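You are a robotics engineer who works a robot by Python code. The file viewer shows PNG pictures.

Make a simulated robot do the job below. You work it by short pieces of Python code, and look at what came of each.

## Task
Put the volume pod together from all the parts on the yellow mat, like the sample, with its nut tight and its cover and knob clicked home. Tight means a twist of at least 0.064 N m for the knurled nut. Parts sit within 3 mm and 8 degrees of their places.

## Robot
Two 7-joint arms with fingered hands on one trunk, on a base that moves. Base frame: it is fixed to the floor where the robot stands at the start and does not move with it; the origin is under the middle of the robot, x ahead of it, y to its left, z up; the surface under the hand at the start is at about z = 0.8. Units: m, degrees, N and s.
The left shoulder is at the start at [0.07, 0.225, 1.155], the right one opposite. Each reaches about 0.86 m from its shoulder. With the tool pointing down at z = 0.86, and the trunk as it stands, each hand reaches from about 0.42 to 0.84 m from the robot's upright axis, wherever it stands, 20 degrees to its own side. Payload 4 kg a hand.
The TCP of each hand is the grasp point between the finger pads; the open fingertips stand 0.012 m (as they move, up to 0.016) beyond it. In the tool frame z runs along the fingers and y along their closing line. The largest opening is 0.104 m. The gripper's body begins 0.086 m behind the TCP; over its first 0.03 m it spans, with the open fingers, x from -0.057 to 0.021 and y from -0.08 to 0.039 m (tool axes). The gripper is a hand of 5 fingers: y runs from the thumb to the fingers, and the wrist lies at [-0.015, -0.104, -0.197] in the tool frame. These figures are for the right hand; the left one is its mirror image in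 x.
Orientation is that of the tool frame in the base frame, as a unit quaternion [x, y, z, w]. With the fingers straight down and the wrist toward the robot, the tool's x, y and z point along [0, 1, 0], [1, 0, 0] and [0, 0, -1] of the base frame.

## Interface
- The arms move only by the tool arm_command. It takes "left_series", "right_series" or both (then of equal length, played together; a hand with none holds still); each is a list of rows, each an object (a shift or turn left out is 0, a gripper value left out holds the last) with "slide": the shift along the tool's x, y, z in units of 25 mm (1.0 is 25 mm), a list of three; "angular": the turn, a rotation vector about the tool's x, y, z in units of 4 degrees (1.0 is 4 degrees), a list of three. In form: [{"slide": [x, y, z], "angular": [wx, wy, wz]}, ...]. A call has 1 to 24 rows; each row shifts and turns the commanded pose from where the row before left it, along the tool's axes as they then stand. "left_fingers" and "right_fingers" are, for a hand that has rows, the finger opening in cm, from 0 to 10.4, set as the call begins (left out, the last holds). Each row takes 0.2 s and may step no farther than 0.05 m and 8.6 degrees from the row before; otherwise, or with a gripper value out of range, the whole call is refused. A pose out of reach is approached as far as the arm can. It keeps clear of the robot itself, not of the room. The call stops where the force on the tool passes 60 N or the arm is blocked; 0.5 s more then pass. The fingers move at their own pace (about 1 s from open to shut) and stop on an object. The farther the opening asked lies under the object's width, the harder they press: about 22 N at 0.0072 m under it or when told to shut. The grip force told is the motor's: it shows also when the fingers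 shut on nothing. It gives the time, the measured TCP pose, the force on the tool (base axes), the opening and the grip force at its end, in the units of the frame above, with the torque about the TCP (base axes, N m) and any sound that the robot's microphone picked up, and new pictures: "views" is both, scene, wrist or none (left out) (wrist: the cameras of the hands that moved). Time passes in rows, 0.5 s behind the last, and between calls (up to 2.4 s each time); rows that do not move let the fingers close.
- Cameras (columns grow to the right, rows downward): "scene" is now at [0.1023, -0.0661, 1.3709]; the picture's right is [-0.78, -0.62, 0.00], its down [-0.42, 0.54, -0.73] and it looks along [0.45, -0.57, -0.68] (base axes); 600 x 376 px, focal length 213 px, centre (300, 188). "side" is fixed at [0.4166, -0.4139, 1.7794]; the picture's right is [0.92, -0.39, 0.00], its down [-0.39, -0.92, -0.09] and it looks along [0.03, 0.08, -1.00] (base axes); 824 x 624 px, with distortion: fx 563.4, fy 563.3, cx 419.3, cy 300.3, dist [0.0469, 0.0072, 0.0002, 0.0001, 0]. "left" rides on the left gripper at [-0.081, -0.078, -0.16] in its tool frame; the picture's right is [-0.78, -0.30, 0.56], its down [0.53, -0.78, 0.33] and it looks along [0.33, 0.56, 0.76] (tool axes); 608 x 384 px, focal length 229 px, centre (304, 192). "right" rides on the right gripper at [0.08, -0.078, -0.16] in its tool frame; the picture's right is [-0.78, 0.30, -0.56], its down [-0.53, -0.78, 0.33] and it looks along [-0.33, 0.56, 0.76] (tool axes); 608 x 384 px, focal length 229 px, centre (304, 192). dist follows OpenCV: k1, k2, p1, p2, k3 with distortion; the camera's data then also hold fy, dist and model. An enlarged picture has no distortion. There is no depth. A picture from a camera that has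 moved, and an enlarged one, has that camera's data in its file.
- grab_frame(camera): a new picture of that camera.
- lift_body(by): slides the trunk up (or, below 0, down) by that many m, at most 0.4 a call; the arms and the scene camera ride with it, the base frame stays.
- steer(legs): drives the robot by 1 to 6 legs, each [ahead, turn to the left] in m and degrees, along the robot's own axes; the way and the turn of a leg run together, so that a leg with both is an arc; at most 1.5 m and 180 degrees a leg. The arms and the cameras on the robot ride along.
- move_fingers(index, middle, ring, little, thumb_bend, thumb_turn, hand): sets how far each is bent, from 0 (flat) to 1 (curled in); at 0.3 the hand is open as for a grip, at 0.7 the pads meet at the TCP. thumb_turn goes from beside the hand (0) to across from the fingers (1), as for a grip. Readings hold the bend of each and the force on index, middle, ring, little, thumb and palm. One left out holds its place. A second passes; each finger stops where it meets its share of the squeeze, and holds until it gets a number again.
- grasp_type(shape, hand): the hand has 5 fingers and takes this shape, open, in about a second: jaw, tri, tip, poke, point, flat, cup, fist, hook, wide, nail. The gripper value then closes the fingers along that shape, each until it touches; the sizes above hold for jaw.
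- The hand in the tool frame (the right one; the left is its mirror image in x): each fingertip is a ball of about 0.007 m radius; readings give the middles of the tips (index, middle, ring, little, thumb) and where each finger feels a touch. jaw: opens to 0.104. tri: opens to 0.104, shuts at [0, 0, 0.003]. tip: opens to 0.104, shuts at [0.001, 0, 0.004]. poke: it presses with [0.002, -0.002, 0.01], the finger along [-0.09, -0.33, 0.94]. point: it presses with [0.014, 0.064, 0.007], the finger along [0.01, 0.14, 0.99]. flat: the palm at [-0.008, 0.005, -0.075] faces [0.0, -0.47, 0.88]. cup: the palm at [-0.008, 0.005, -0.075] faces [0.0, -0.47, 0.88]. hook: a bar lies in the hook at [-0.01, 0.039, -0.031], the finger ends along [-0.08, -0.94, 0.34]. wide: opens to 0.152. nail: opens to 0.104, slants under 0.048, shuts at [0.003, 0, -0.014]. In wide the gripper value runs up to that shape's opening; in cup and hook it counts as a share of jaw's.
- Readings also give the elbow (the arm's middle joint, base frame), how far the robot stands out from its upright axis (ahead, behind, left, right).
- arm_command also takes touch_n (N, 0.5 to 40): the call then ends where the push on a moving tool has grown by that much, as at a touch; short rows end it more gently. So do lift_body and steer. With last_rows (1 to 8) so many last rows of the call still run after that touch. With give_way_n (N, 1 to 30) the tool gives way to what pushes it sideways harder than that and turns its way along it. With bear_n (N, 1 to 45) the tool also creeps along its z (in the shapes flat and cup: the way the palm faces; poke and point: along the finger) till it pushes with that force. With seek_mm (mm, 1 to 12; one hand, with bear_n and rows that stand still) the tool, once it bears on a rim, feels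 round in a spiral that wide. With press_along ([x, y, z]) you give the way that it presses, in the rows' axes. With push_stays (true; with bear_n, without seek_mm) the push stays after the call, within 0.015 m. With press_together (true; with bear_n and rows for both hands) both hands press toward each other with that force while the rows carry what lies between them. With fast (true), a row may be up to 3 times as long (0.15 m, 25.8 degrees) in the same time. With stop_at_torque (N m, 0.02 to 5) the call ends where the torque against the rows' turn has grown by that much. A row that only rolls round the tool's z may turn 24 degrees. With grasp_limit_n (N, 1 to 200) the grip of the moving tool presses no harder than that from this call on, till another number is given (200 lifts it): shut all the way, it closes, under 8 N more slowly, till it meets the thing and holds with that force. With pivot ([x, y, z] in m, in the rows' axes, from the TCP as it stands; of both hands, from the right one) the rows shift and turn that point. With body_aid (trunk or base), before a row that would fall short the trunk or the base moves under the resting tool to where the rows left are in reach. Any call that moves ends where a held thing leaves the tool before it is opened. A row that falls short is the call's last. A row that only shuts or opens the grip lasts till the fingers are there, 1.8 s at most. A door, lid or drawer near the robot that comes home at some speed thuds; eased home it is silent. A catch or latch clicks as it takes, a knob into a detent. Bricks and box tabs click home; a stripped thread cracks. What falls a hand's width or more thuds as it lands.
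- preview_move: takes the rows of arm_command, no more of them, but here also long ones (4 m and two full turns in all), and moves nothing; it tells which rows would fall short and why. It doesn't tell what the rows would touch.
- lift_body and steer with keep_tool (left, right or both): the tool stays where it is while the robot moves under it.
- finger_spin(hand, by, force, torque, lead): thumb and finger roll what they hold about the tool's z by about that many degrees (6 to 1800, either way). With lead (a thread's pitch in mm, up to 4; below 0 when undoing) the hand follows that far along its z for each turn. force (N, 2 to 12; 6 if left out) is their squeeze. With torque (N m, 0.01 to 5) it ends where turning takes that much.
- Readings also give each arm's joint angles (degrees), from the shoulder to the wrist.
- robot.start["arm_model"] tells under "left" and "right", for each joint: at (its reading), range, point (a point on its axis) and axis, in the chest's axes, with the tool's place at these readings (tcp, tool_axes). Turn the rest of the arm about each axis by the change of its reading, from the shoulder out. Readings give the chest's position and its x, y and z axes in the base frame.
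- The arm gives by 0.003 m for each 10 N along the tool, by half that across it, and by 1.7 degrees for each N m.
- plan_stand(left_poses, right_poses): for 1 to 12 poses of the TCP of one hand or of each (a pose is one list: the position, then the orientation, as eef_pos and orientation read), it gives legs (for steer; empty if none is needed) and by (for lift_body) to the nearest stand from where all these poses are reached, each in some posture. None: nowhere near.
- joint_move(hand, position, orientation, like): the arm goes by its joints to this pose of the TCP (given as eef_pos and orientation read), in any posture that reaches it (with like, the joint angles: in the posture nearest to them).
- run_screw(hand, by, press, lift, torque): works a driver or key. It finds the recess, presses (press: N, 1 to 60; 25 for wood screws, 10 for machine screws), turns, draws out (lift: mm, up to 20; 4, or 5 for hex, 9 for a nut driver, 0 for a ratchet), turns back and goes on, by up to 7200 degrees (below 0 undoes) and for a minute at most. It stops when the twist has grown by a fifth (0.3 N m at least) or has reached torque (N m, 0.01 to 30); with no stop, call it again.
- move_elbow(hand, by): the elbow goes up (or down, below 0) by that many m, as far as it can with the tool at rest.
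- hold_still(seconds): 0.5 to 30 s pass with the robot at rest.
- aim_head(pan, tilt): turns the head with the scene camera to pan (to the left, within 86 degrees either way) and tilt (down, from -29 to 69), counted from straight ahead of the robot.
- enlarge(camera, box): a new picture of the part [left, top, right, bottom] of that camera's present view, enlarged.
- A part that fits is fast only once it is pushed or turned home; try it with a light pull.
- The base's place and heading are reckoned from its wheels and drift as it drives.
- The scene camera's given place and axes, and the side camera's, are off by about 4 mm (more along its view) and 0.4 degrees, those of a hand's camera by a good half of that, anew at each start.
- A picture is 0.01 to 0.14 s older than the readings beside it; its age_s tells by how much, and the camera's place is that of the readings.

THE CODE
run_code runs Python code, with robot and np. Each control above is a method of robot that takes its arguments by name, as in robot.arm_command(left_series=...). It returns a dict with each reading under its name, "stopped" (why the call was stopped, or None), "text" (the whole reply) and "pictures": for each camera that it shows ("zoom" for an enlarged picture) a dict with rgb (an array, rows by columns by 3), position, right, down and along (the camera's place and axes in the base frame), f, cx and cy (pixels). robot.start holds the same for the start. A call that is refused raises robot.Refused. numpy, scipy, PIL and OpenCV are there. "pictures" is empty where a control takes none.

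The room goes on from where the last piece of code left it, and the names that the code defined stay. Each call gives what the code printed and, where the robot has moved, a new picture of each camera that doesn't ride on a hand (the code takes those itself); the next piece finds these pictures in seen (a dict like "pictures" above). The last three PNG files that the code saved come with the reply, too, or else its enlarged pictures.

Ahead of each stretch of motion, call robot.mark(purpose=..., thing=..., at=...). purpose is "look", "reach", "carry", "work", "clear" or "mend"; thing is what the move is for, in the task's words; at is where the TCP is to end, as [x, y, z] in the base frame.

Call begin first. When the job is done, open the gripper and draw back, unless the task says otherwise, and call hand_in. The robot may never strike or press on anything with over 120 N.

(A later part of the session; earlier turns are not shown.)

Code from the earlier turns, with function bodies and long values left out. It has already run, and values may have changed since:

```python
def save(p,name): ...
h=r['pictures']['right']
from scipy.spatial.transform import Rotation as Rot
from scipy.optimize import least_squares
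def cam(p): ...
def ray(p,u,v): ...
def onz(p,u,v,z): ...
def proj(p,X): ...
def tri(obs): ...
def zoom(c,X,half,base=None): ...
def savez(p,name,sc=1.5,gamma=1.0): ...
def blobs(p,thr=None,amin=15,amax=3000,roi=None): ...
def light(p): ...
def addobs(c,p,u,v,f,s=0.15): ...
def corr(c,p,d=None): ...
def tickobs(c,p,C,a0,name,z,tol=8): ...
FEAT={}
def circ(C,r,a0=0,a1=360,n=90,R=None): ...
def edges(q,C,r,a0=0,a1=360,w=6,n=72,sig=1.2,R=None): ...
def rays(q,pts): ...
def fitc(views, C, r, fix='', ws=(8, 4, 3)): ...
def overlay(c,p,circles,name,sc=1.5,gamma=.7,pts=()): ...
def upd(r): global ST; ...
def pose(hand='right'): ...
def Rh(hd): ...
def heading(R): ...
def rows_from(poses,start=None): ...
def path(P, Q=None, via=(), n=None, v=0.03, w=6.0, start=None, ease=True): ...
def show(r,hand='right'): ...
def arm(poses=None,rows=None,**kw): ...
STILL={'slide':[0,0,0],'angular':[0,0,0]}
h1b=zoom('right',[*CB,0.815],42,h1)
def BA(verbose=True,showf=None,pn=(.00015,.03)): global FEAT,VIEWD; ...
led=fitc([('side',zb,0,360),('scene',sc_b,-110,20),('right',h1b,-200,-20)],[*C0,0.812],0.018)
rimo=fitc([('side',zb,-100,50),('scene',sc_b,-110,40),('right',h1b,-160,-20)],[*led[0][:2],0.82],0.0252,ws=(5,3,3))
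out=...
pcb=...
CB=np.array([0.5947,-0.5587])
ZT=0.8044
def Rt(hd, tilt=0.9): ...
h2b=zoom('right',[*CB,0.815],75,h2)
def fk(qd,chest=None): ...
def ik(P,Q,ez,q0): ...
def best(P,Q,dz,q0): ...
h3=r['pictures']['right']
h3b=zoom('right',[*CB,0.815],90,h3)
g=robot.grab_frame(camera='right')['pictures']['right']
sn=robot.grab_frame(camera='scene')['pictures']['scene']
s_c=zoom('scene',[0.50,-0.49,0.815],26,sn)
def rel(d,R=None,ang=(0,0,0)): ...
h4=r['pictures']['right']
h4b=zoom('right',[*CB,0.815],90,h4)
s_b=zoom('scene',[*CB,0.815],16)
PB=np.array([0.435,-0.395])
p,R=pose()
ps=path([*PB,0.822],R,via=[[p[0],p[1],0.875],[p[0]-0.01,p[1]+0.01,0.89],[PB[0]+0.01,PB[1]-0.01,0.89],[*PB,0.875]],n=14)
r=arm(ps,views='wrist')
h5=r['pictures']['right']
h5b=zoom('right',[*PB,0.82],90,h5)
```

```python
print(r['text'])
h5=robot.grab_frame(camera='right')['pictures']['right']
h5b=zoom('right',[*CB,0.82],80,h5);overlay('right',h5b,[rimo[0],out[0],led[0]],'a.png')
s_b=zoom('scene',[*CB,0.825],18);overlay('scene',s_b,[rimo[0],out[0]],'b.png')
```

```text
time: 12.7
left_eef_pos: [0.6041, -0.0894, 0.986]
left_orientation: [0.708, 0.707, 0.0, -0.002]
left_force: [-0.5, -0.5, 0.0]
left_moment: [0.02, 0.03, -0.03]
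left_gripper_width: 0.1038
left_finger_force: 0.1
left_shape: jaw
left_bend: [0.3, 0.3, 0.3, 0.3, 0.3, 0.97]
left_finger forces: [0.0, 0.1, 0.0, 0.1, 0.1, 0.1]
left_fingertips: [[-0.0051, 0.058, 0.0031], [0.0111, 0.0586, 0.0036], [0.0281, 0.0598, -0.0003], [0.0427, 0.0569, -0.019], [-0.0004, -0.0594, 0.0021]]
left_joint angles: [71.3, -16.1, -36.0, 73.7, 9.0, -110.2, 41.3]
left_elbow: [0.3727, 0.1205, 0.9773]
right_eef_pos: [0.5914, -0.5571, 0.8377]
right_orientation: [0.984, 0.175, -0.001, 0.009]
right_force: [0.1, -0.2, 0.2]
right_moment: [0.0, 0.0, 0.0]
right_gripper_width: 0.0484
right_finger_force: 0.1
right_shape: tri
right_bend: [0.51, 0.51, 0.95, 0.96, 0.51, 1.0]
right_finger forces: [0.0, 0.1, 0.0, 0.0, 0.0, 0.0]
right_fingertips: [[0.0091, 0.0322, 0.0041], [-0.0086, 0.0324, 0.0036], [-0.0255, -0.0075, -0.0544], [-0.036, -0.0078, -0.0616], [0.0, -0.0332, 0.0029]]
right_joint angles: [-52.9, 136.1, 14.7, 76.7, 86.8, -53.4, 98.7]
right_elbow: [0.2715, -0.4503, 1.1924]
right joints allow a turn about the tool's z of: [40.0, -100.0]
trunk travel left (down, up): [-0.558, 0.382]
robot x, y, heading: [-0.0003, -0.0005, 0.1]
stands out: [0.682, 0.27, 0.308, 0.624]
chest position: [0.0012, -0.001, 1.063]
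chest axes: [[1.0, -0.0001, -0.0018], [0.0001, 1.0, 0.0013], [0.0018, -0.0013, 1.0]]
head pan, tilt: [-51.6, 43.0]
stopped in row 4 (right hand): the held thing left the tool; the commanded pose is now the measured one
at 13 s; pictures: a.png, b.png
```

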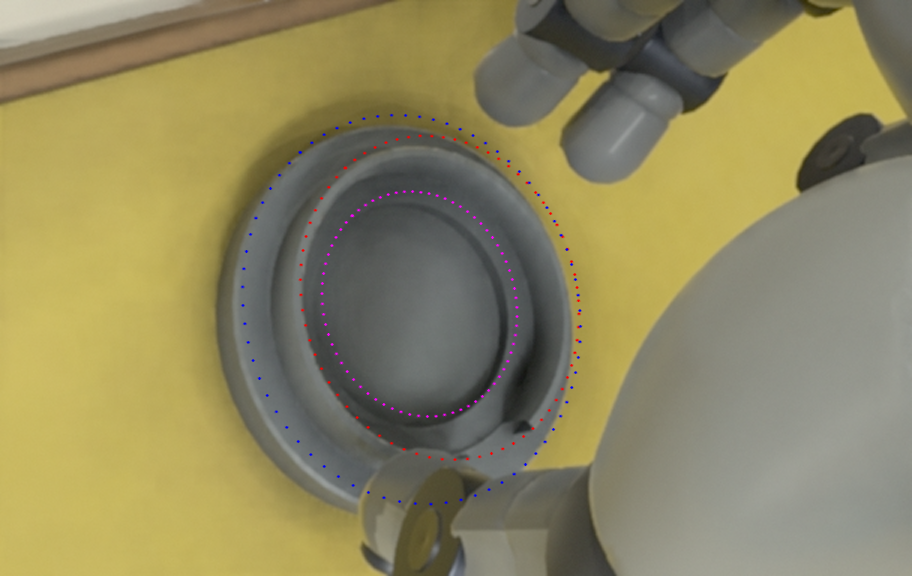

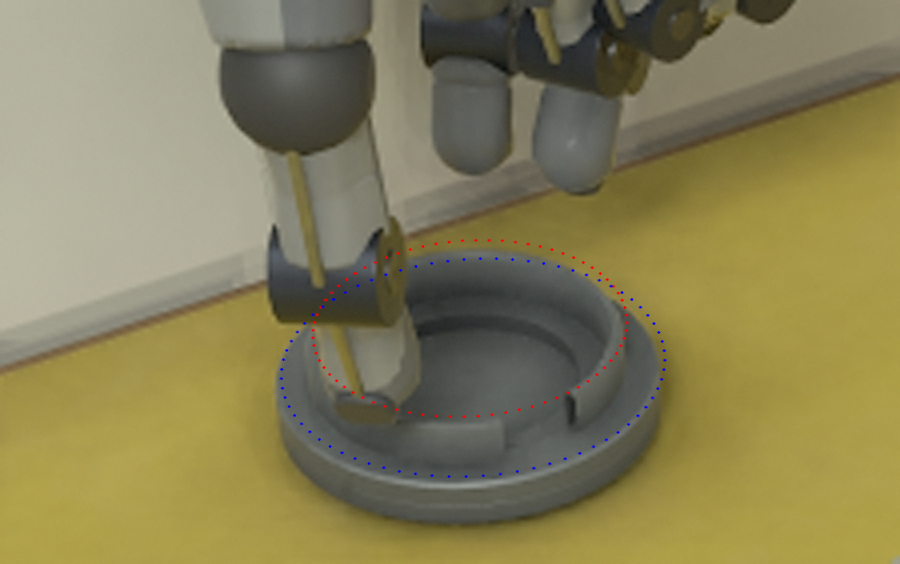

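```python
Rc0=np.stack([h['right'],h['down'],h['along']],1);R0=Rot.from_quat(robot.start['right_orientation'])
RTC=R0.inv()*Rot.from_matrix(Rc0);PTC=np.array([0.0803,-0.0783,-0.160])
def tcpcam(p):
    R=Rot.from_matrix(np.stack([p['right'],p['down'],p['along']],1))*RTC.inv()
    return np.array(p['position'])-R.apply(PTC),R
def fitpart(views,C,circles,fix='',ws=(8,4,3),R=None):
    # circles: list of (r,dz); views: (cam,pic,[(circle index,a0,a1),...]); upright part
    x=np.array(C,float);free=[i for i,c in enumerate('xyz') if c not in fix]
    for w in ws:
        E=[]
        for c,p,arcs in views:
            q=corr(c,p)
            for i,a0,a1 in arcs:
                r_,dz=circles[i];pts=edges(q,x+[0,0,dz],r_,a0,a1,w,n=int(abs(a1-a0)/4)+2)
                if len(pts): E.append((q['position'],rays(q,pts),r_,dz))
        def res(y):
            xx=x.copy();xx[free]=y;o=[]
            for O,D,r_,dz in E:
                P=O+D*((xx[2]+dz-O[2])/D[:,2])[:,None];o.append((np.linalg.norm(P[:,:2]-xx[:2],axis=1)-r_)*1000)
            return np.concatenate(o)
        s=least_squares(res,x[free],loss='cauchy',f_scale=.12,x_scale=1e-3);x[free]=s.x
    return x,round(float(np.median(abs(s.fun))),3),len(s.fun)
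def cl(x,circles): return [np.array([x[0],x[1],x[2]+dz,r_]) for r_,dz in circles]
BASE=[(0.0179,0.0082),(0.0251,0.0159),(0.0309,0.0085),(0.0309,0.0019)]   # z from the mat
arcsB=[(0,-180,0),(1,-150,-30),(2,-130,-60),(3,10,70)]
for nm,p,c0 in (('h1',h1b,[*CB,ZT]),('h2',h2b,[*CB,ZT]),('h3',h3b,[*CB,ZT-.002]),('h4',h4b,[CB[0]-.001,CB[1]+.002,ZT-.002]),('h5',h5b,[CB[0]-.001,CB[1]+.002,ZT-.001])):
    x,e,n=fitpart([('right',p,arcsB)],c0,BASE,ws=(10,6,4,3));P,R=tcpcam(p)
    print(nm,x,e,n,'tcp',P,'in tool',R.inv().apply(x-P)*1000)
    if nm=='h4': overlay('right',p,cl(x,BASE),'a.png')
overlay('right',p,cl(x,BASE),'b.png');XB=x
```

```text
h1 [ 0.5946 -0.5588  0.8041] 0.044 112 tcp [ 0.5707 -0.5507  0.8955] in tool [19.5795 15.4986 91.4855]
h2 [ 0.5954 -0.5588  0.8043] 0.067 103 tcp [ 0.5953 -0.5564  0.8315] in tool [-0.8079  2.0102 27.2927]
h3 [ 0.5955 -0.5576  0.8033] 0.066 94 tcp [ 0.595  -0.557   0.8113] in tool [0.2887 0.64   7.937 ]
h4 [ 0.5949 -0.5565  0.8032] 0.06 93 tcp [ 0.5954 -0.5574  0.8118] in tool [-0.1754 -1.2226  8.5305]
h5 [ 0.5943 -0.5569  0.8032] 0.073 108 tcp [ 0.5928 -0.5563  0.8369] in tool [ 1.4005  0.4512 33.6578]
at 13 s; pictures: a.png, b.png
```

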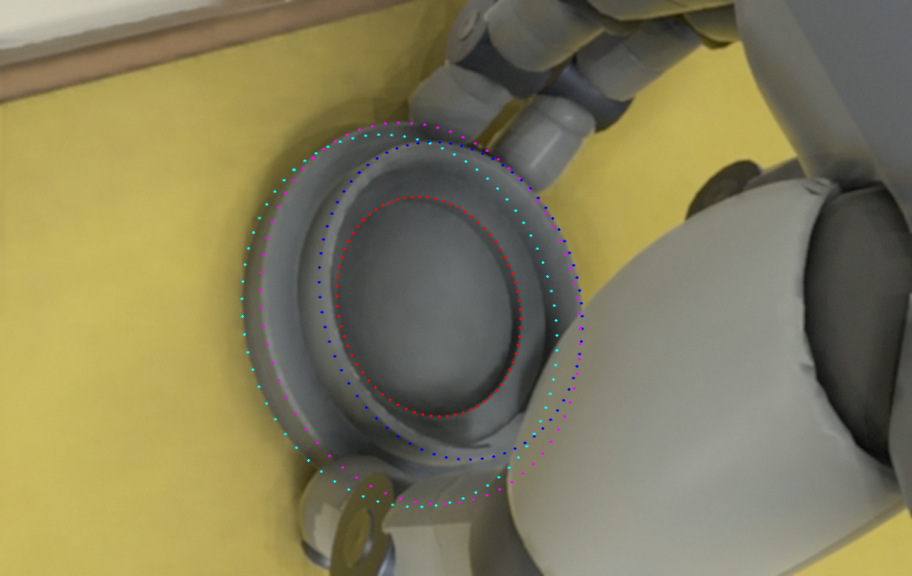

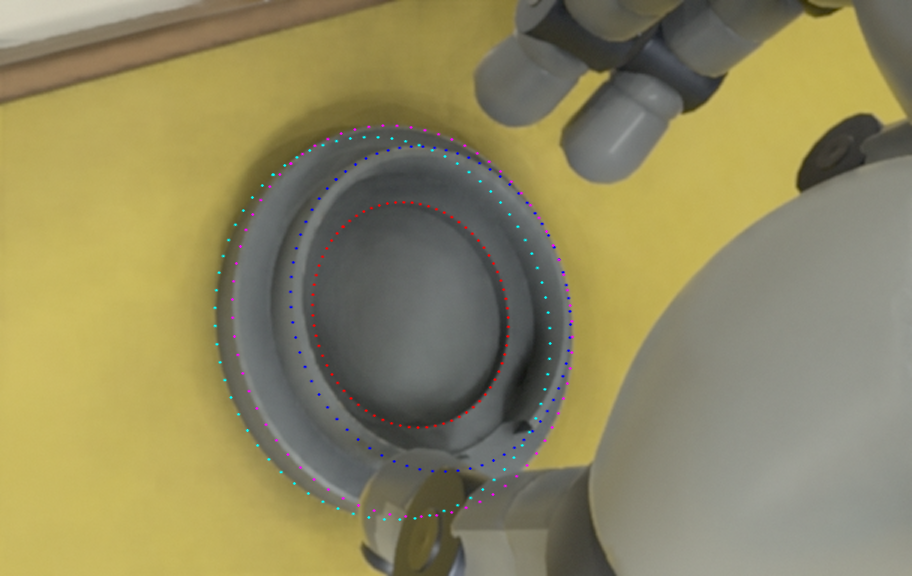

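```python
GOFF=np.array([0,0,-0.0034])
_corr0=corr
def corr(c,p,d=None):
    q=_corr0(c,p,d);q['position']=q['position']+GOFF;return q
PTC=np.array([0.081,-0.0777,-0.160])
for n in FEAT: FEAT[n]=FEAT[n]+GOFF
ZT=0.8005
XB=XB+GOFF
P,R=tcpcam(h5);print(P,XB)
robot.mark(purpose="mend",thing="base of the volume pod",at=[float(XB[0]),float(XB[1]),0.811])
Q=Rt(-70,-0.2)
zc_=XB[2]+0.011
ps=[(np.array([XB[0],XB[1],z]),Q) for z in (P[2]-0.002,P[2]-0.008,P[2]-0.015,zc_+0.005,zc_+0.003)]+[(np.array([XB[0],XB[1],z]),Q) for z in np.arange(zc_+0.002,zc_-0.0041,-0.001)]
r=arm(rows=rows_from(ps,start=(P,R)),right_fingers=7.0,touch_n=4,views='wrist')
h6=r['pictures']['right'];h6b=zoom('right',XB+[0,0,.01],90,h6)
x,e,n=fitpart([('right',h6b,arcsB)],XB,BASE,ws=(10,6,4,3));P,R=tcpcam(h6b);print(x,e,P,R.inv().apply(x-P)*1000)
overlay('right',h6b,cl(x,BASE),'a.png')
```

```text
[ 0.5919 -0.556   0.8369] [ 0.5943 -0.5569  0.7998]
t 16.0 stopped stopped in row 12 (right hand): the force on the tool changed by as much as was asked; the commanded pose now lies on the row's line, as far along as the tool got | pos [ 0.5942 -0.5545  0.8116] hd -69.83 z-axis [ 0.0004 -0.002  -1.    ]
  F [-0.3, -0.1, 1.7] M [-0.09, -0.02, 0.01] w 0.0703 grip 0.1 ff [0.0, 2.3, 0.0, 0.0, 0.0, 0.0]
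  tips [[0.0091, 0.0417, 0.0035], [-0.0087, 0.042, 0.0039], [-0.0255, -0.0075, -0.0544], [-0.036, -0.0078, -0.0616], [0.0002, -0.043, 0.0035]]
  right_shape: tri | right_bend: [0.43, 0.44, 0.95, 0.96, 0.43, 0.99] | right_touch: [-, [-0.0119, 0.0418, 0.0119], -, -, -] | right_joint angles: [-57.4, 136.2, 15.8, 74.5, 86.9, -51.0, 99.5] | right_elbow: [0.2854, -0.4521, 1.1771] | right joints allow a turn about the tool's z of: [30.0, -50.0] | robot x, y, heading: [-0.0003, -0.0005, 0.1] | chest position: [0.0, -0.0001, 1.0629] | stopped in row 12 (right hand): the force on the tool changed by as much as was asked; the commanded pose now lies on the row's line, as far along as the tool got
[ 0.5946 -0.5576  0.8001] 0.069 [ 0.5943 -0.5565  0.8113] [-0.0984  1.1273 11.2203]
at 16 s; pictures: scene, side, a.png
```

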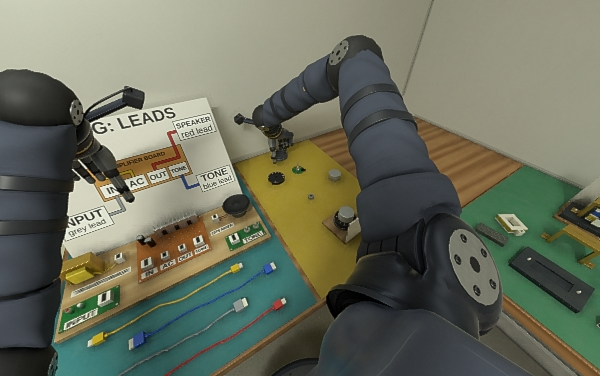

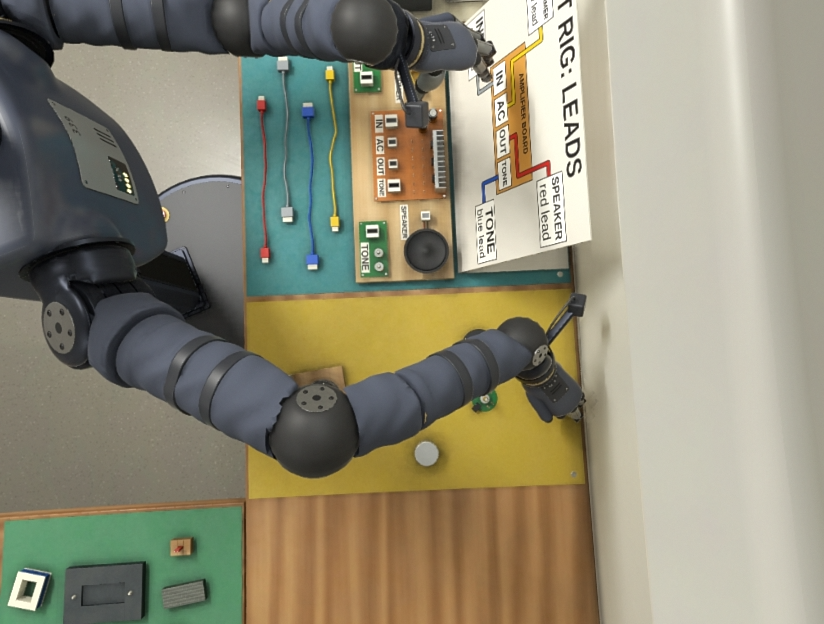

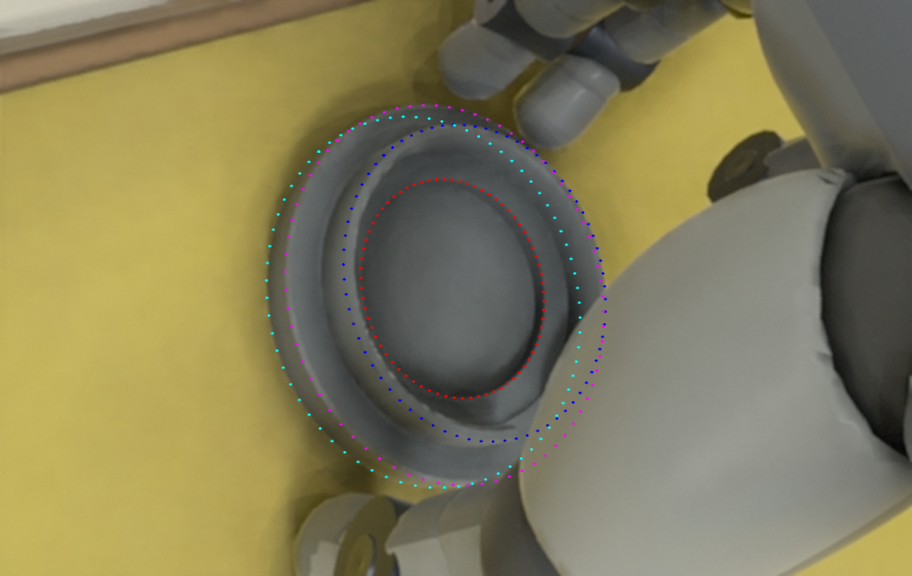

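```python
r=arm(rows=[STILL,STILL,STILL],right_fingers=5.0,grasp_limit_n=12)
PB=np.array([0.505,-0.622])
p,R=pose()
ps=path([*PB,p[2]],R,n=12,via=[[0.55,-0.60,p[2]]])
print(robot.preview_move(right_series=rows_from(ps))['text'])
```

```text
t 17.5 stopped None | pos [ 0.594  -0.5546  0.8117] hd -69.83 z-axis [ 0.  0. -1.]
  F [0.2, -0.7, 2.0] M [-0.02, -0.01, -0.02] w 0.0545 grip 12.1 ff [5.7, 5.9, 0.0, 0.0, 10.3, 0.0]
  tips [[0.009, 0.0346, 0.0031], [-0.0094, 0.0359, 0.0034], [-0.0257, -0.0073, -0.0598], [-0.0352, -0.0084, -0.0656], [-0.0004, -0.0336, 0.0029]]
  right_mean force: [0.62, -0.98, 2.31] | right_shape: tri | right_bend: [0.49, 0.48, 0.98, 0.99, 0.5, 1.0] | right_touch: [[0.007, 0.0298, 0.0047], [-0.0076, 0.0316, 0.0041], -, -, [0.0005, -0.0299, 0.0052]] | right_joint angles: [-57.3, 136.1, 15.8, 74.6, 86.9, -51.0, 99.4] | right_elbow: [0.2854, -0.4521, 1.1771] | right joints allow a turn about the tool's z of: [30.0, -50.0] | robot x, y, heading: [-0.0003, -0.0005, 0.1] | chest position: [0.0, -0.0002, 1.0629]
every row is in reach
right fingertips at the last pose, as now bent (base frame): [[0.526, -0.653, 0.807], [0.509, -0.66, 0.807], [0.479, -0.625, 0.871], [0.47, -0.628, 0.877], [0.494, -0.591, 0.808]]
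at 18 s; pictures: scene, side
```

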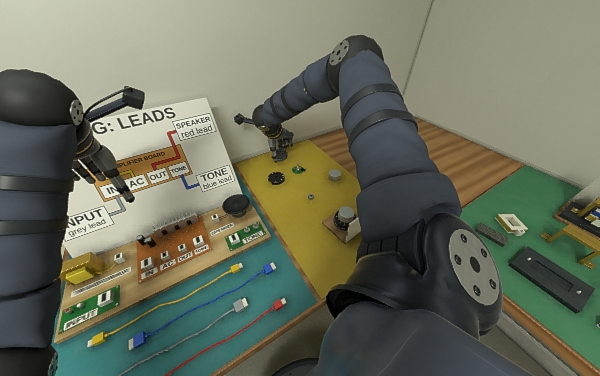

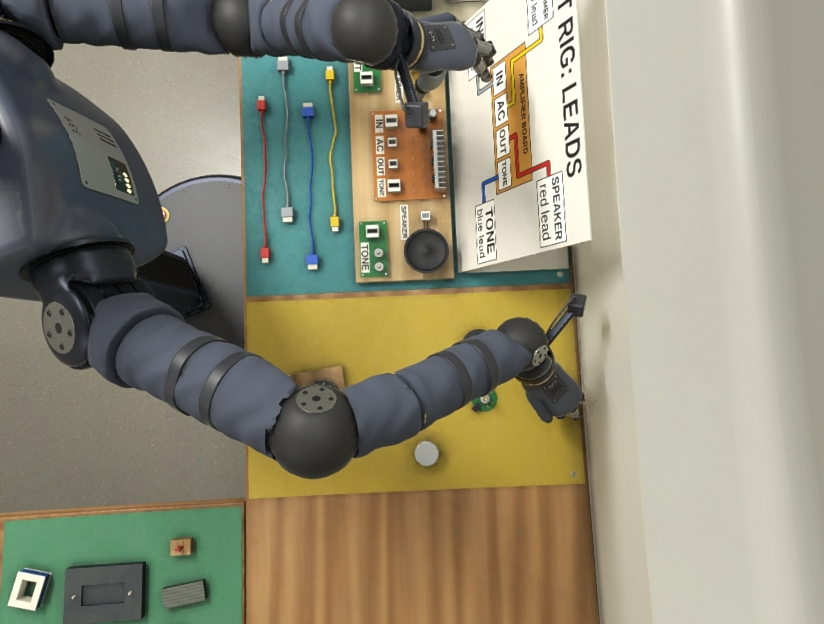

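```python
robot.mark(purpose="carry",thing="base of the volume pod",at=[0.505,-0.622,0.812])
ps=path([*PB,p[2]+0.0004],R,n=14,via=[[0.55,-0.60,p[2]+0.0006]])
r=arm(ps,views='wrist')
h7=r['pictures']['right'];P,R=tcpcam(h7);h7b=zoom('right',P,90,h7)
x,e,n=fitpart([('right',h7b,arcsB)],P+[0,0,-0.0112],BASE,ws=(14,8,4,3));print(x,e,P,R.inv().apply(x-P)*1000)
overlay('right',h7b,cl(x,BASE),'a.png')
s_b=zoom('scene',x+[0,0,.01],18);overlay('scene',s_b,cl(x,BASE),'b.png')
```

```text
t 20.8 stopped None | pos [ 0.5065 -0.6219  0.8114] hd -69.96 z-axis [ 0.0059  0.001  -1.    ]
  F [3.2, 2.0, 3.2] M [-0.03, -0.01, 0.08] w 0.0532 grip 9.8 ff [4.9, 5.5, 0.0, 0.1, 9.1, 0.0]
  tips [[0.0088, 0.0338, 0.0039], [-0.0093, 0.0355, 0.0042], [-0.0251, -0.0043, -0.0666], [-0.0376, -0.0054, -0.0697], [0.0008, -0.0351, 0.0034]]
  right_shape: tri | right_bend: [0.49, 0.49, 1.0, 1.0, 0.5, 1.0] | right_touch: [[0.0082, 0.03, 0.0043], [-0.0089, 0.0315, 0.0065], -, -, [0.0005, -0.0302, 0.0045]] | right_joint angles: [-40.5, 121.5, 3.2, 86.5, 74.9, -49.2, 99.0] | right_elbow: [0.1979, -0.5079, 1.182] | right joints allow a turn about the tool's z of: [60.0, -40.0] | robot x, y, heading: [-0.0003, -0.0005, 0.1] | chest position: [0.0004, 0.0004, 1.0629]
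[ 0.5058 -0.6204  0.7996] 0.058 [ 0.505  -0.6202  0.8112] [ 0.5664  0.4884 11.5678]
at 21 s; pictures: scene, side, a.png, b.png
```

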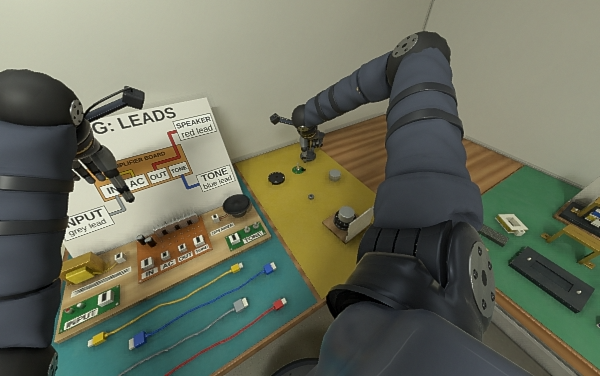

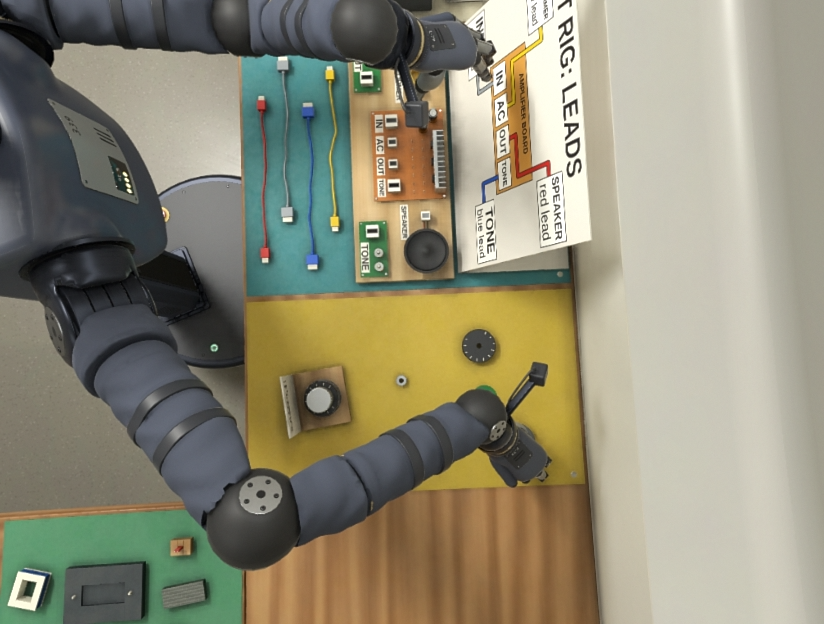

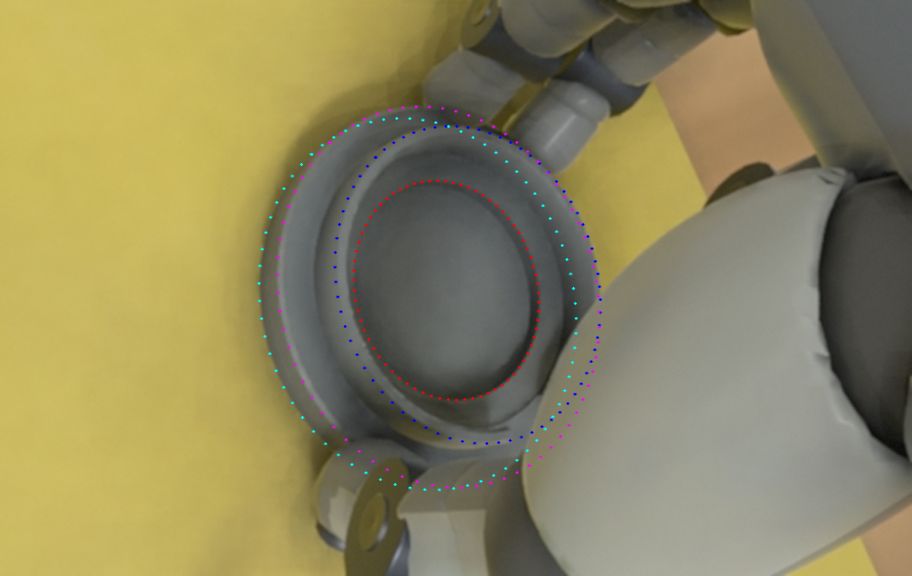

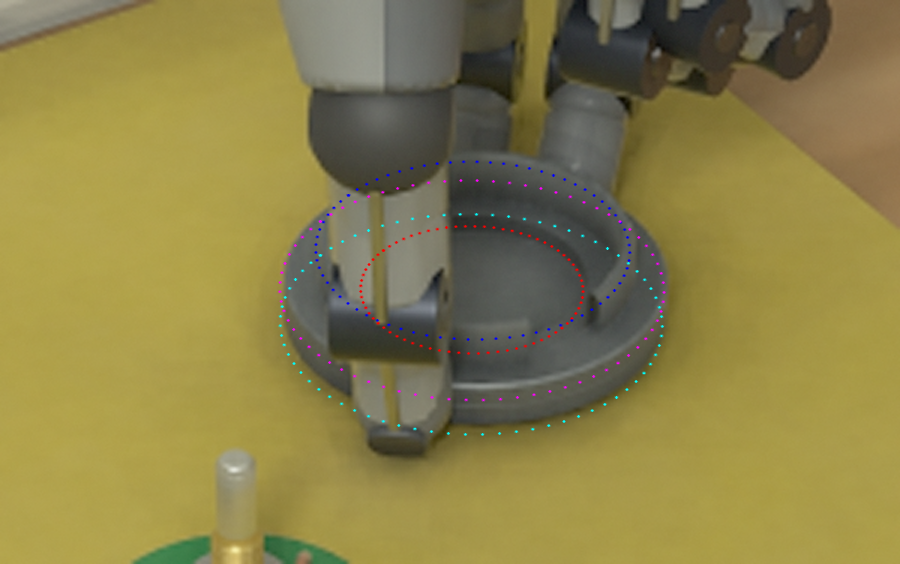

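```python
XB=x.copy()
XP=np.array([0.4858,-0.5353,ZT])
robot.mark(purpose="reach",thing="board with the potentiometer",at=[0.4858,-0.5353,0.829])
P,R=tcpcam(h7)
ps=[(P,R)]+path([XP[0],XP[1],0.872],Rh(5),via=[[P[0],P[1],0.87],[P[0],P[1],0.885],[XP[0],XP[1]-0.02,0.885]],n=13,start=(P,R))
rows=rows_from(ps,start=(P,R))
print(robot.preview_move(right_series=rows)['text'])
r=arm(rows=rows,right_fingers=7.0)
r=upd(robot.grasp_type(shape="tip",hand="right"));show(r)
h8=robot.grab_frame(camera='right')['pictures']['right'];savez(h8,'a.png');print(tcpcam(h8)[0])
```

```text
every row is in reach
right fingertips at the last pose, as now bent (base frame): [[0.519, -0.526, 0.868], [0.522, -0.544, 0.868], [0.485, -0.563, 0.939], [0.485, -0.575, 0.943], [0.451, -0.54, 0.87]]
t 25.7 stopped None | pos [ 0.4865 -0.5375  0.8721] hd 5.35 z-axis [-0.0057 -0.0003 -1.    ]
  F [-0.5, -0.4, 0.3] M [-0.03, 0.0, 0.01] w 0.07 grip 0.0 ff [0.0, 0.0, 0.0, 0.0, 0.1, 0.0]
  tips [[0.0088, 0.0426, 0.0038], [-0.0097, 0.0425, 0.0039], [-0.0251, -0.0067, -0.0544], [-0.0352, -0.0076, -0.062], [-0.0001, -0.0431, 0.0034]]
  right_shape: tri | right_bend: [0.43, 0.43, 0.95, 0.96, 0.43, 0.99] | right_joint angles: [9.2, 101.2, -19.0, 95.2, 103.8, -42.9, -5.6] | right_elbow: [0.0772, -0.55, 1.121] | right joints allow a turn about the tool's z of: [200.0, -90.0] | robot x, y, heading: [-0.0003, -0.0005, 0.1] | chest position: [0.0002, -0.0004, 1.0624]
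t 26.6 stopped None | pos [ 0.4864 -0.5377  0.8721] hd 5.27 z-axis [-0.0028 -0.0001 -1.    ]
  F [0.0, 0.2, 0.7] M [0.02, -0.03, 0.02] w 0.0949 grip 0.0 ff [0.0, 0.1, 0.0, 0.1, 0.0, 0.0]
  tips [[0.0009, 0.0558, 0.0042], [-0.0094, -0.0033, -0.045], [-0.0251, -0.0067, -0.0544], [-0.0352, -0.0076, -0.062], [-0.0002, -0.0598, 0.0017]]
  right_shape: tip | right_bend: [0.32, 0.92, 0.95, 0.96, 0.34, 0.97] | right_joint angles: [9.1, 101.2, -19.0, 95.2, 103.8, -42.9, -5.5] | right_elbow: [0.0772, -0.55, 1.121] | robot x, y, heading: [-0.0003, -0.0005, 0.1] | chest position: [0.0002, -0.0003, 1.0624]
[ 0.4864 -0.539   0.8708]
at 27 s; pictures: scene, side, a.png
```

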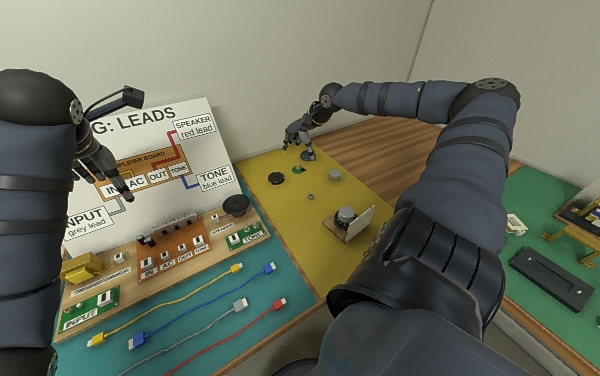

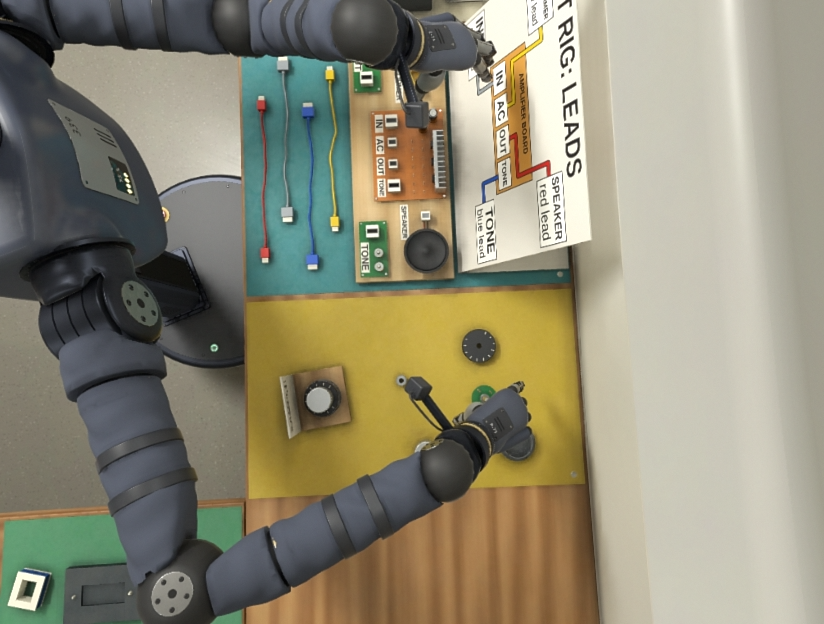

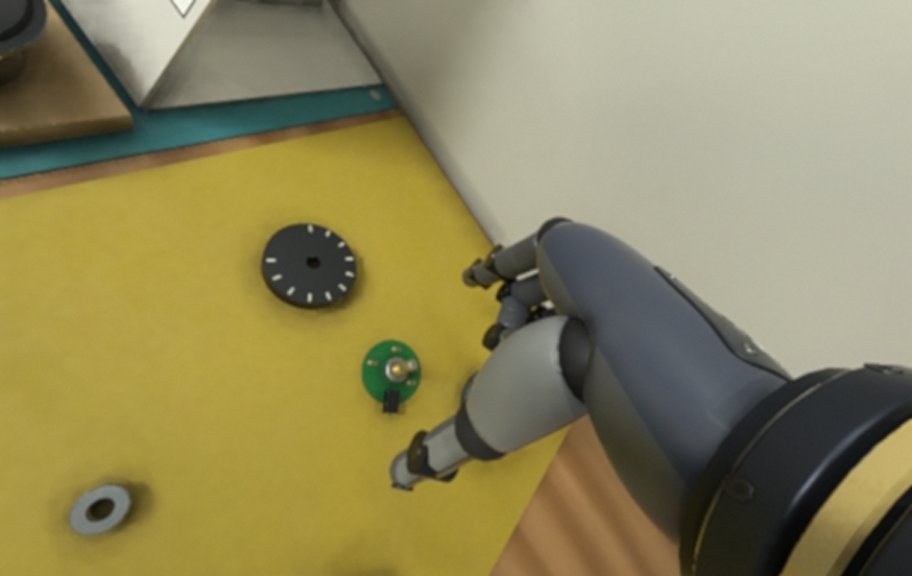

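```python
h8p=zoom('right',XP+[0,0,.012],45,h8);h8c=zoom('right',[0.5124,-0.449,0.812],58,h8);h8n=zoom('right',FEAT['nut'],34,h8)
sd8=robot.grab_frame(camera='side')['pictures']['side'];sc8=robot.grab_frame(camera='scene')['pictures']['scene']
sd8b=zoom('side',XB+[0,0,.01],28,sd8);sc8b=zoom('scene',XB+[0,0,.01],16,sc8)
pc=fitc([('right',h8p,-120,170)],[*XP[:2],ZT+0.0016],0.0223,fix='r',ws=(16,8,4,3));print('pcb',pc)
x,e,n=fitpart([('side',sd8b,[(0,-190,-30),(1,-190,-30),(2,-190,-30)]),('scene',sc8b,[(0,-130,20),(1,-120,20),(2,-120,-90),(3,90,190)])],XB+[0.001,-0.002,0.001],BASE,ws=(14,8,4,3));print(x,e,n);XB=x
overlay('right',h8p,[pc[0],[*pc[0][:2],pc[0][2]+0.007,0.008],[*pc[0][:2],pc[0][2]+0.0303,0.003]],'a.png')
overlay('side',sd8b,cl(XB,BASE),'b.png',1);overlay('scene',sc8b,cl(XB,BASE),'c.png')
```

```text
pcb (array([ 0.4837, -0.5356,  0.8022,  0.0223]), 0.047, 72)
[ 0.5057 -0.6222  0.8009] 0.033 169
at 31 s; pictures: a.png, b.png, c.png
```

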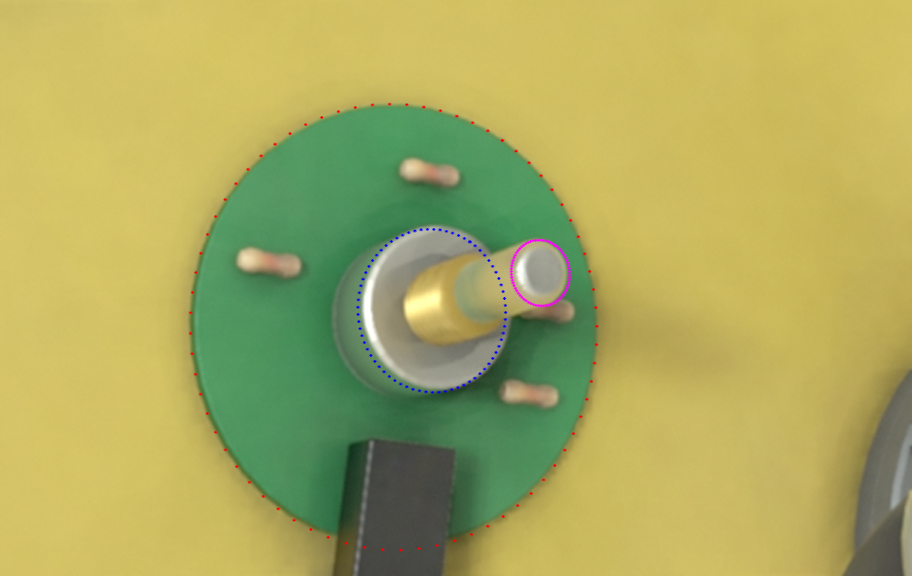

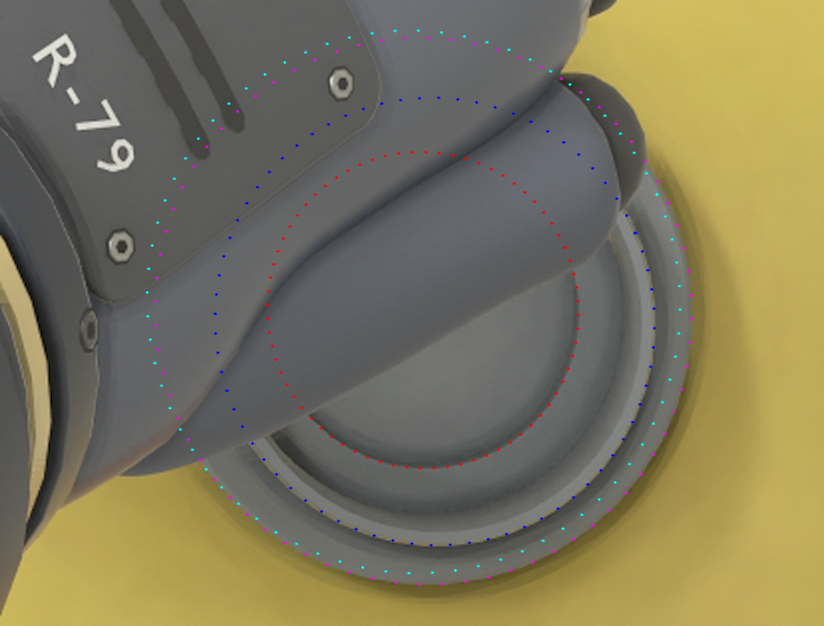

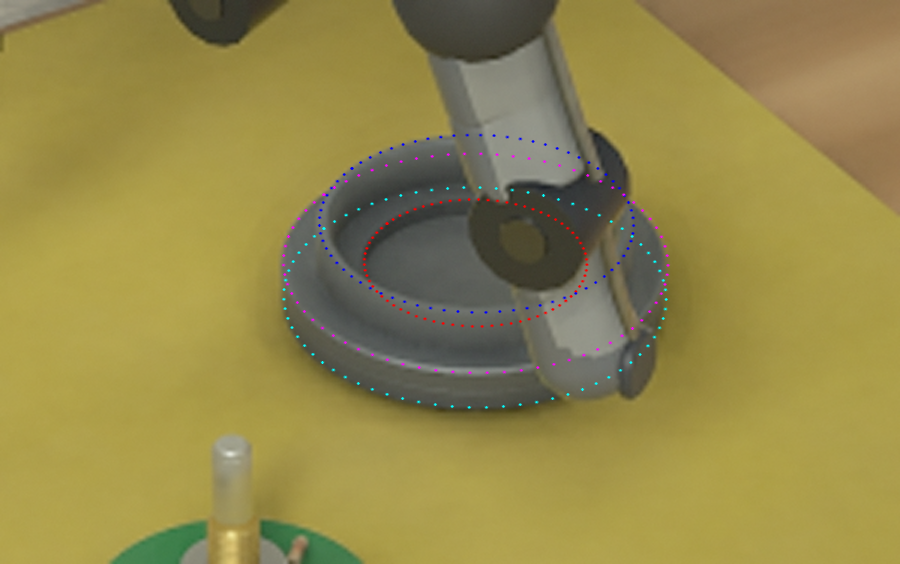

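```python
P,R=tcpcam(h8p);XPh=pc[0][:3]
tg=np.array([XPh[0],XPh[1],XPh[2]+0.0268])
ps=path(tg,Rh(5),via=[[tg[0],tg[1],P[2]-0.01]],n=6,start=(P,R))
r=arm(rows=rows_from(ps,start=(P,R)),right_fingers=1.8,views='wrist')
h9=r['pictures']['right'];P,R=tcpcam(h9);h9p=zoom('right',P+[0,0,-0.012],65,h9)
pc=fitc([('right',h9p,-60,170)],XPh,0.0223,fix='r',ws=(16,8,4,3));print('pcb',pc,'in tool',R.inv().apply(pc[0][:3]-P)*1000, 'shaft at pinch',R.inv().apply(pc[0][:3]+[0,0,0.0233]-P)*1000)
T=R.apply(np.array(r['right_fingertips']))+P
overlay('right',h9p,[pc[0],[*pc[0][:2],pc[0][2]+0.0303,0.003]],'a.png',pts=[T[0],T[4],P])
sc9=zoom('scene',XP+[0,0,.02],14);overlay('scene',sc9,[],'b.png')
```

```text
t 34.8 stopped None | pos [ 0.4833 -0.5345  0.8308] hd 5.27 z-axis [-0.0028 -0.0001 -1.    ]
  F [0.4, 0.1, -1.1] M [0.01, 0.02, -0.02] w 0.0191 grip 5.2 ff [0.0, 0.0, 0.0, 0.0, 0.0, 0.0]
  tips [[0.0011, 0.0142, 0.0036], [-0.0088, -0.0043, -0.0474], [-0.025, -0.007, -0.0565], [-0.0352, -0.0076, -0.062], [0.0008, -0.0168, 0.0024]]
  right_shape: tip | right_bend: [0.64, 0.93, 0.95, 0.97, 0.62, 1.0] | right_joint angles: [5.5, 100.4, -21.6, 96.0, 102.2, -36.6, -5.0] | right_elbow: [0.0812, -0.5504, 1.1172] | right joints allow a turn about the tool's z of: [180.0, -150.0] | robot x, y, heading: [-0.0003, -0.0005, 0.1] | chest position: [0.0003, -0.0004, 1.0618]
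pcb (array([ 0.4843, -0.5341,  0.8043,  0.0223]), 0.095, 66) in tool [ 1.1254  0.6421 27.1062] shaft at pinch [1.1668 0.5714 3.8063]
at 35 s; pictures: scene, side, a.png, b.png
```

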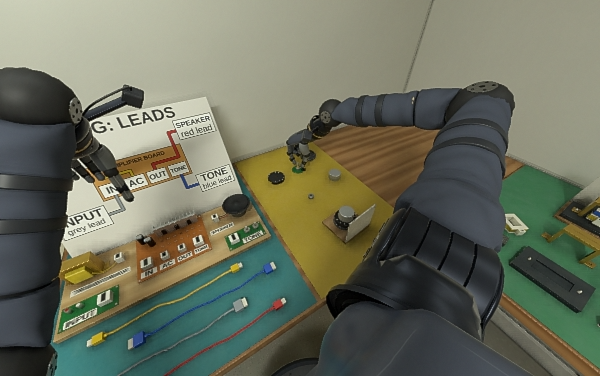

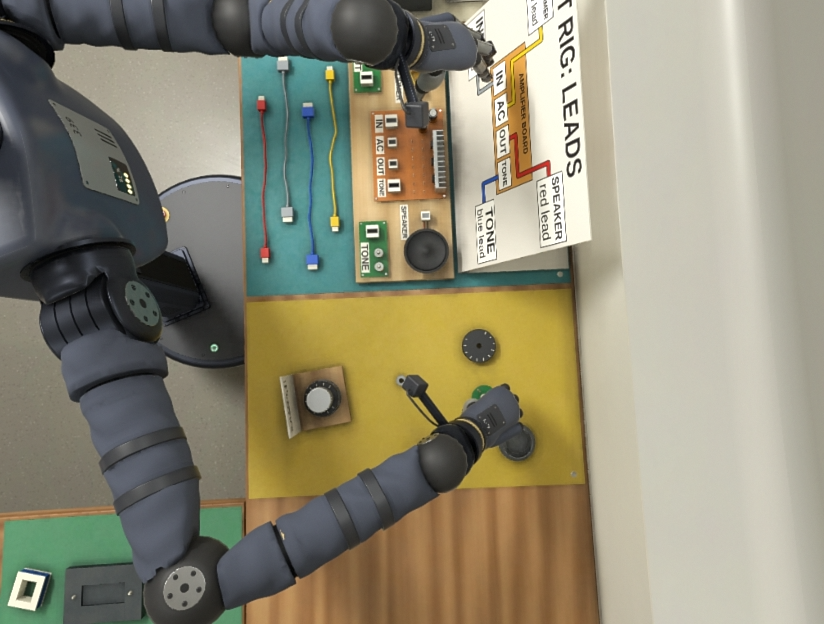

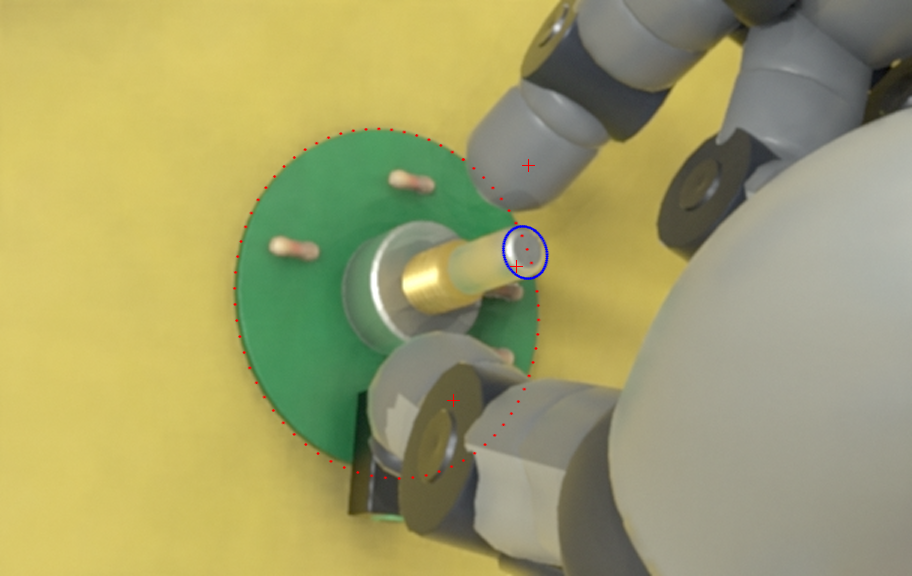

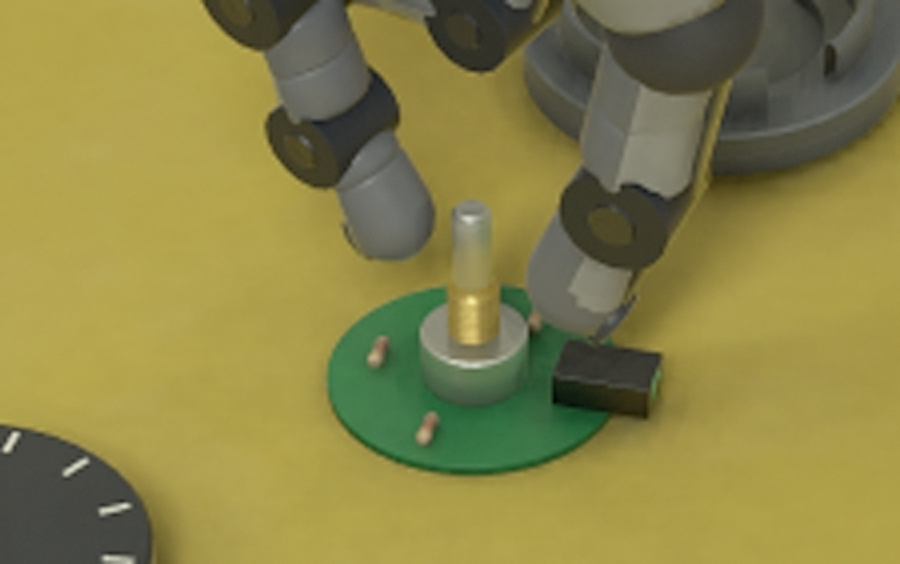

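```python
r=arm(rows=[{'slide':[0,0.001/0.025,0],'angular':[0,0,0]},STILL,STILL,STILL],right_fingers=0,grasp_limit_n=10,views='wrist')
h10=r['pictures']['right'];P,R=tcpcam(h10);h10p=zoom('right',P+[0,0,-0.012],65,h10)
pc=fitc([('right',h10p,-40,170)],P+[0,0,-0.027],0.0223,fix='r',ws=(16,8,4,3));print('pcb',pc,'in tool',R.inv().apply(pc[0][:3]-P)*1000)
overlay('right',h10p,[pc[0],[*pc[0][:2],pc[0][2]+0.0303,0.003]],'a.png')
sc10=zoom('scene',XP+[0,0,.02],14);overlay('scene',sc10,[],'b.png')
sc10b=zoom('scene',XB+[0,0,.01],14);overlay('scene',sc10b,cl(XB,BASE),'c.png')
```

```text
t 36.9 stopped None | pos [ 0.4849 -0.5352  0.8307] hd 5.27 z-axis [-0.0028 -0.0001 -1.    ]
  F [-0.4, -0.6, 0.7] M [-0.02, 0.02, 0.01] w 0.0001 grip 7.3 ff [0.1, 0.0, 0.1, 0.0, 0.0, 0.1]
  tips [[0.0007, 0.0029, 0.0031], [-0.0084, -0.0034, -0.057], [-0.0251, -0.006, -0.0634], [-0.0359, -0.0074, -0.0694], [0.0003, -0.0063, 0.002]]
  right_mean force: [0.23, -0.25, -0.01] | right_shape: tip | right_bend: [0.71, 0.99, 1.0, 1.0, 0.71, 1.0] | right_joint angles: [5.3, 100.0, -21.1, 95.8, 101.8, -36.9, -4.8] | right_elbow: [0.0841, -0.5487, 1.112] | right joints allow a turn about the tool's z of: [180.0, -150.0] | robot x, y, heading: [-0.0003, -0.0005, 0.1] | chest position: [0.0004, -0.0004, 1.0618]
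pcb (array([ 0.4851, -0.5369,  0.8001,  0.0223]), 0.132, 36) in tool [-2.4094  0.9449 30.1613]
at 37 s; pictures: scene, side, a.png, b.png, c.png
```

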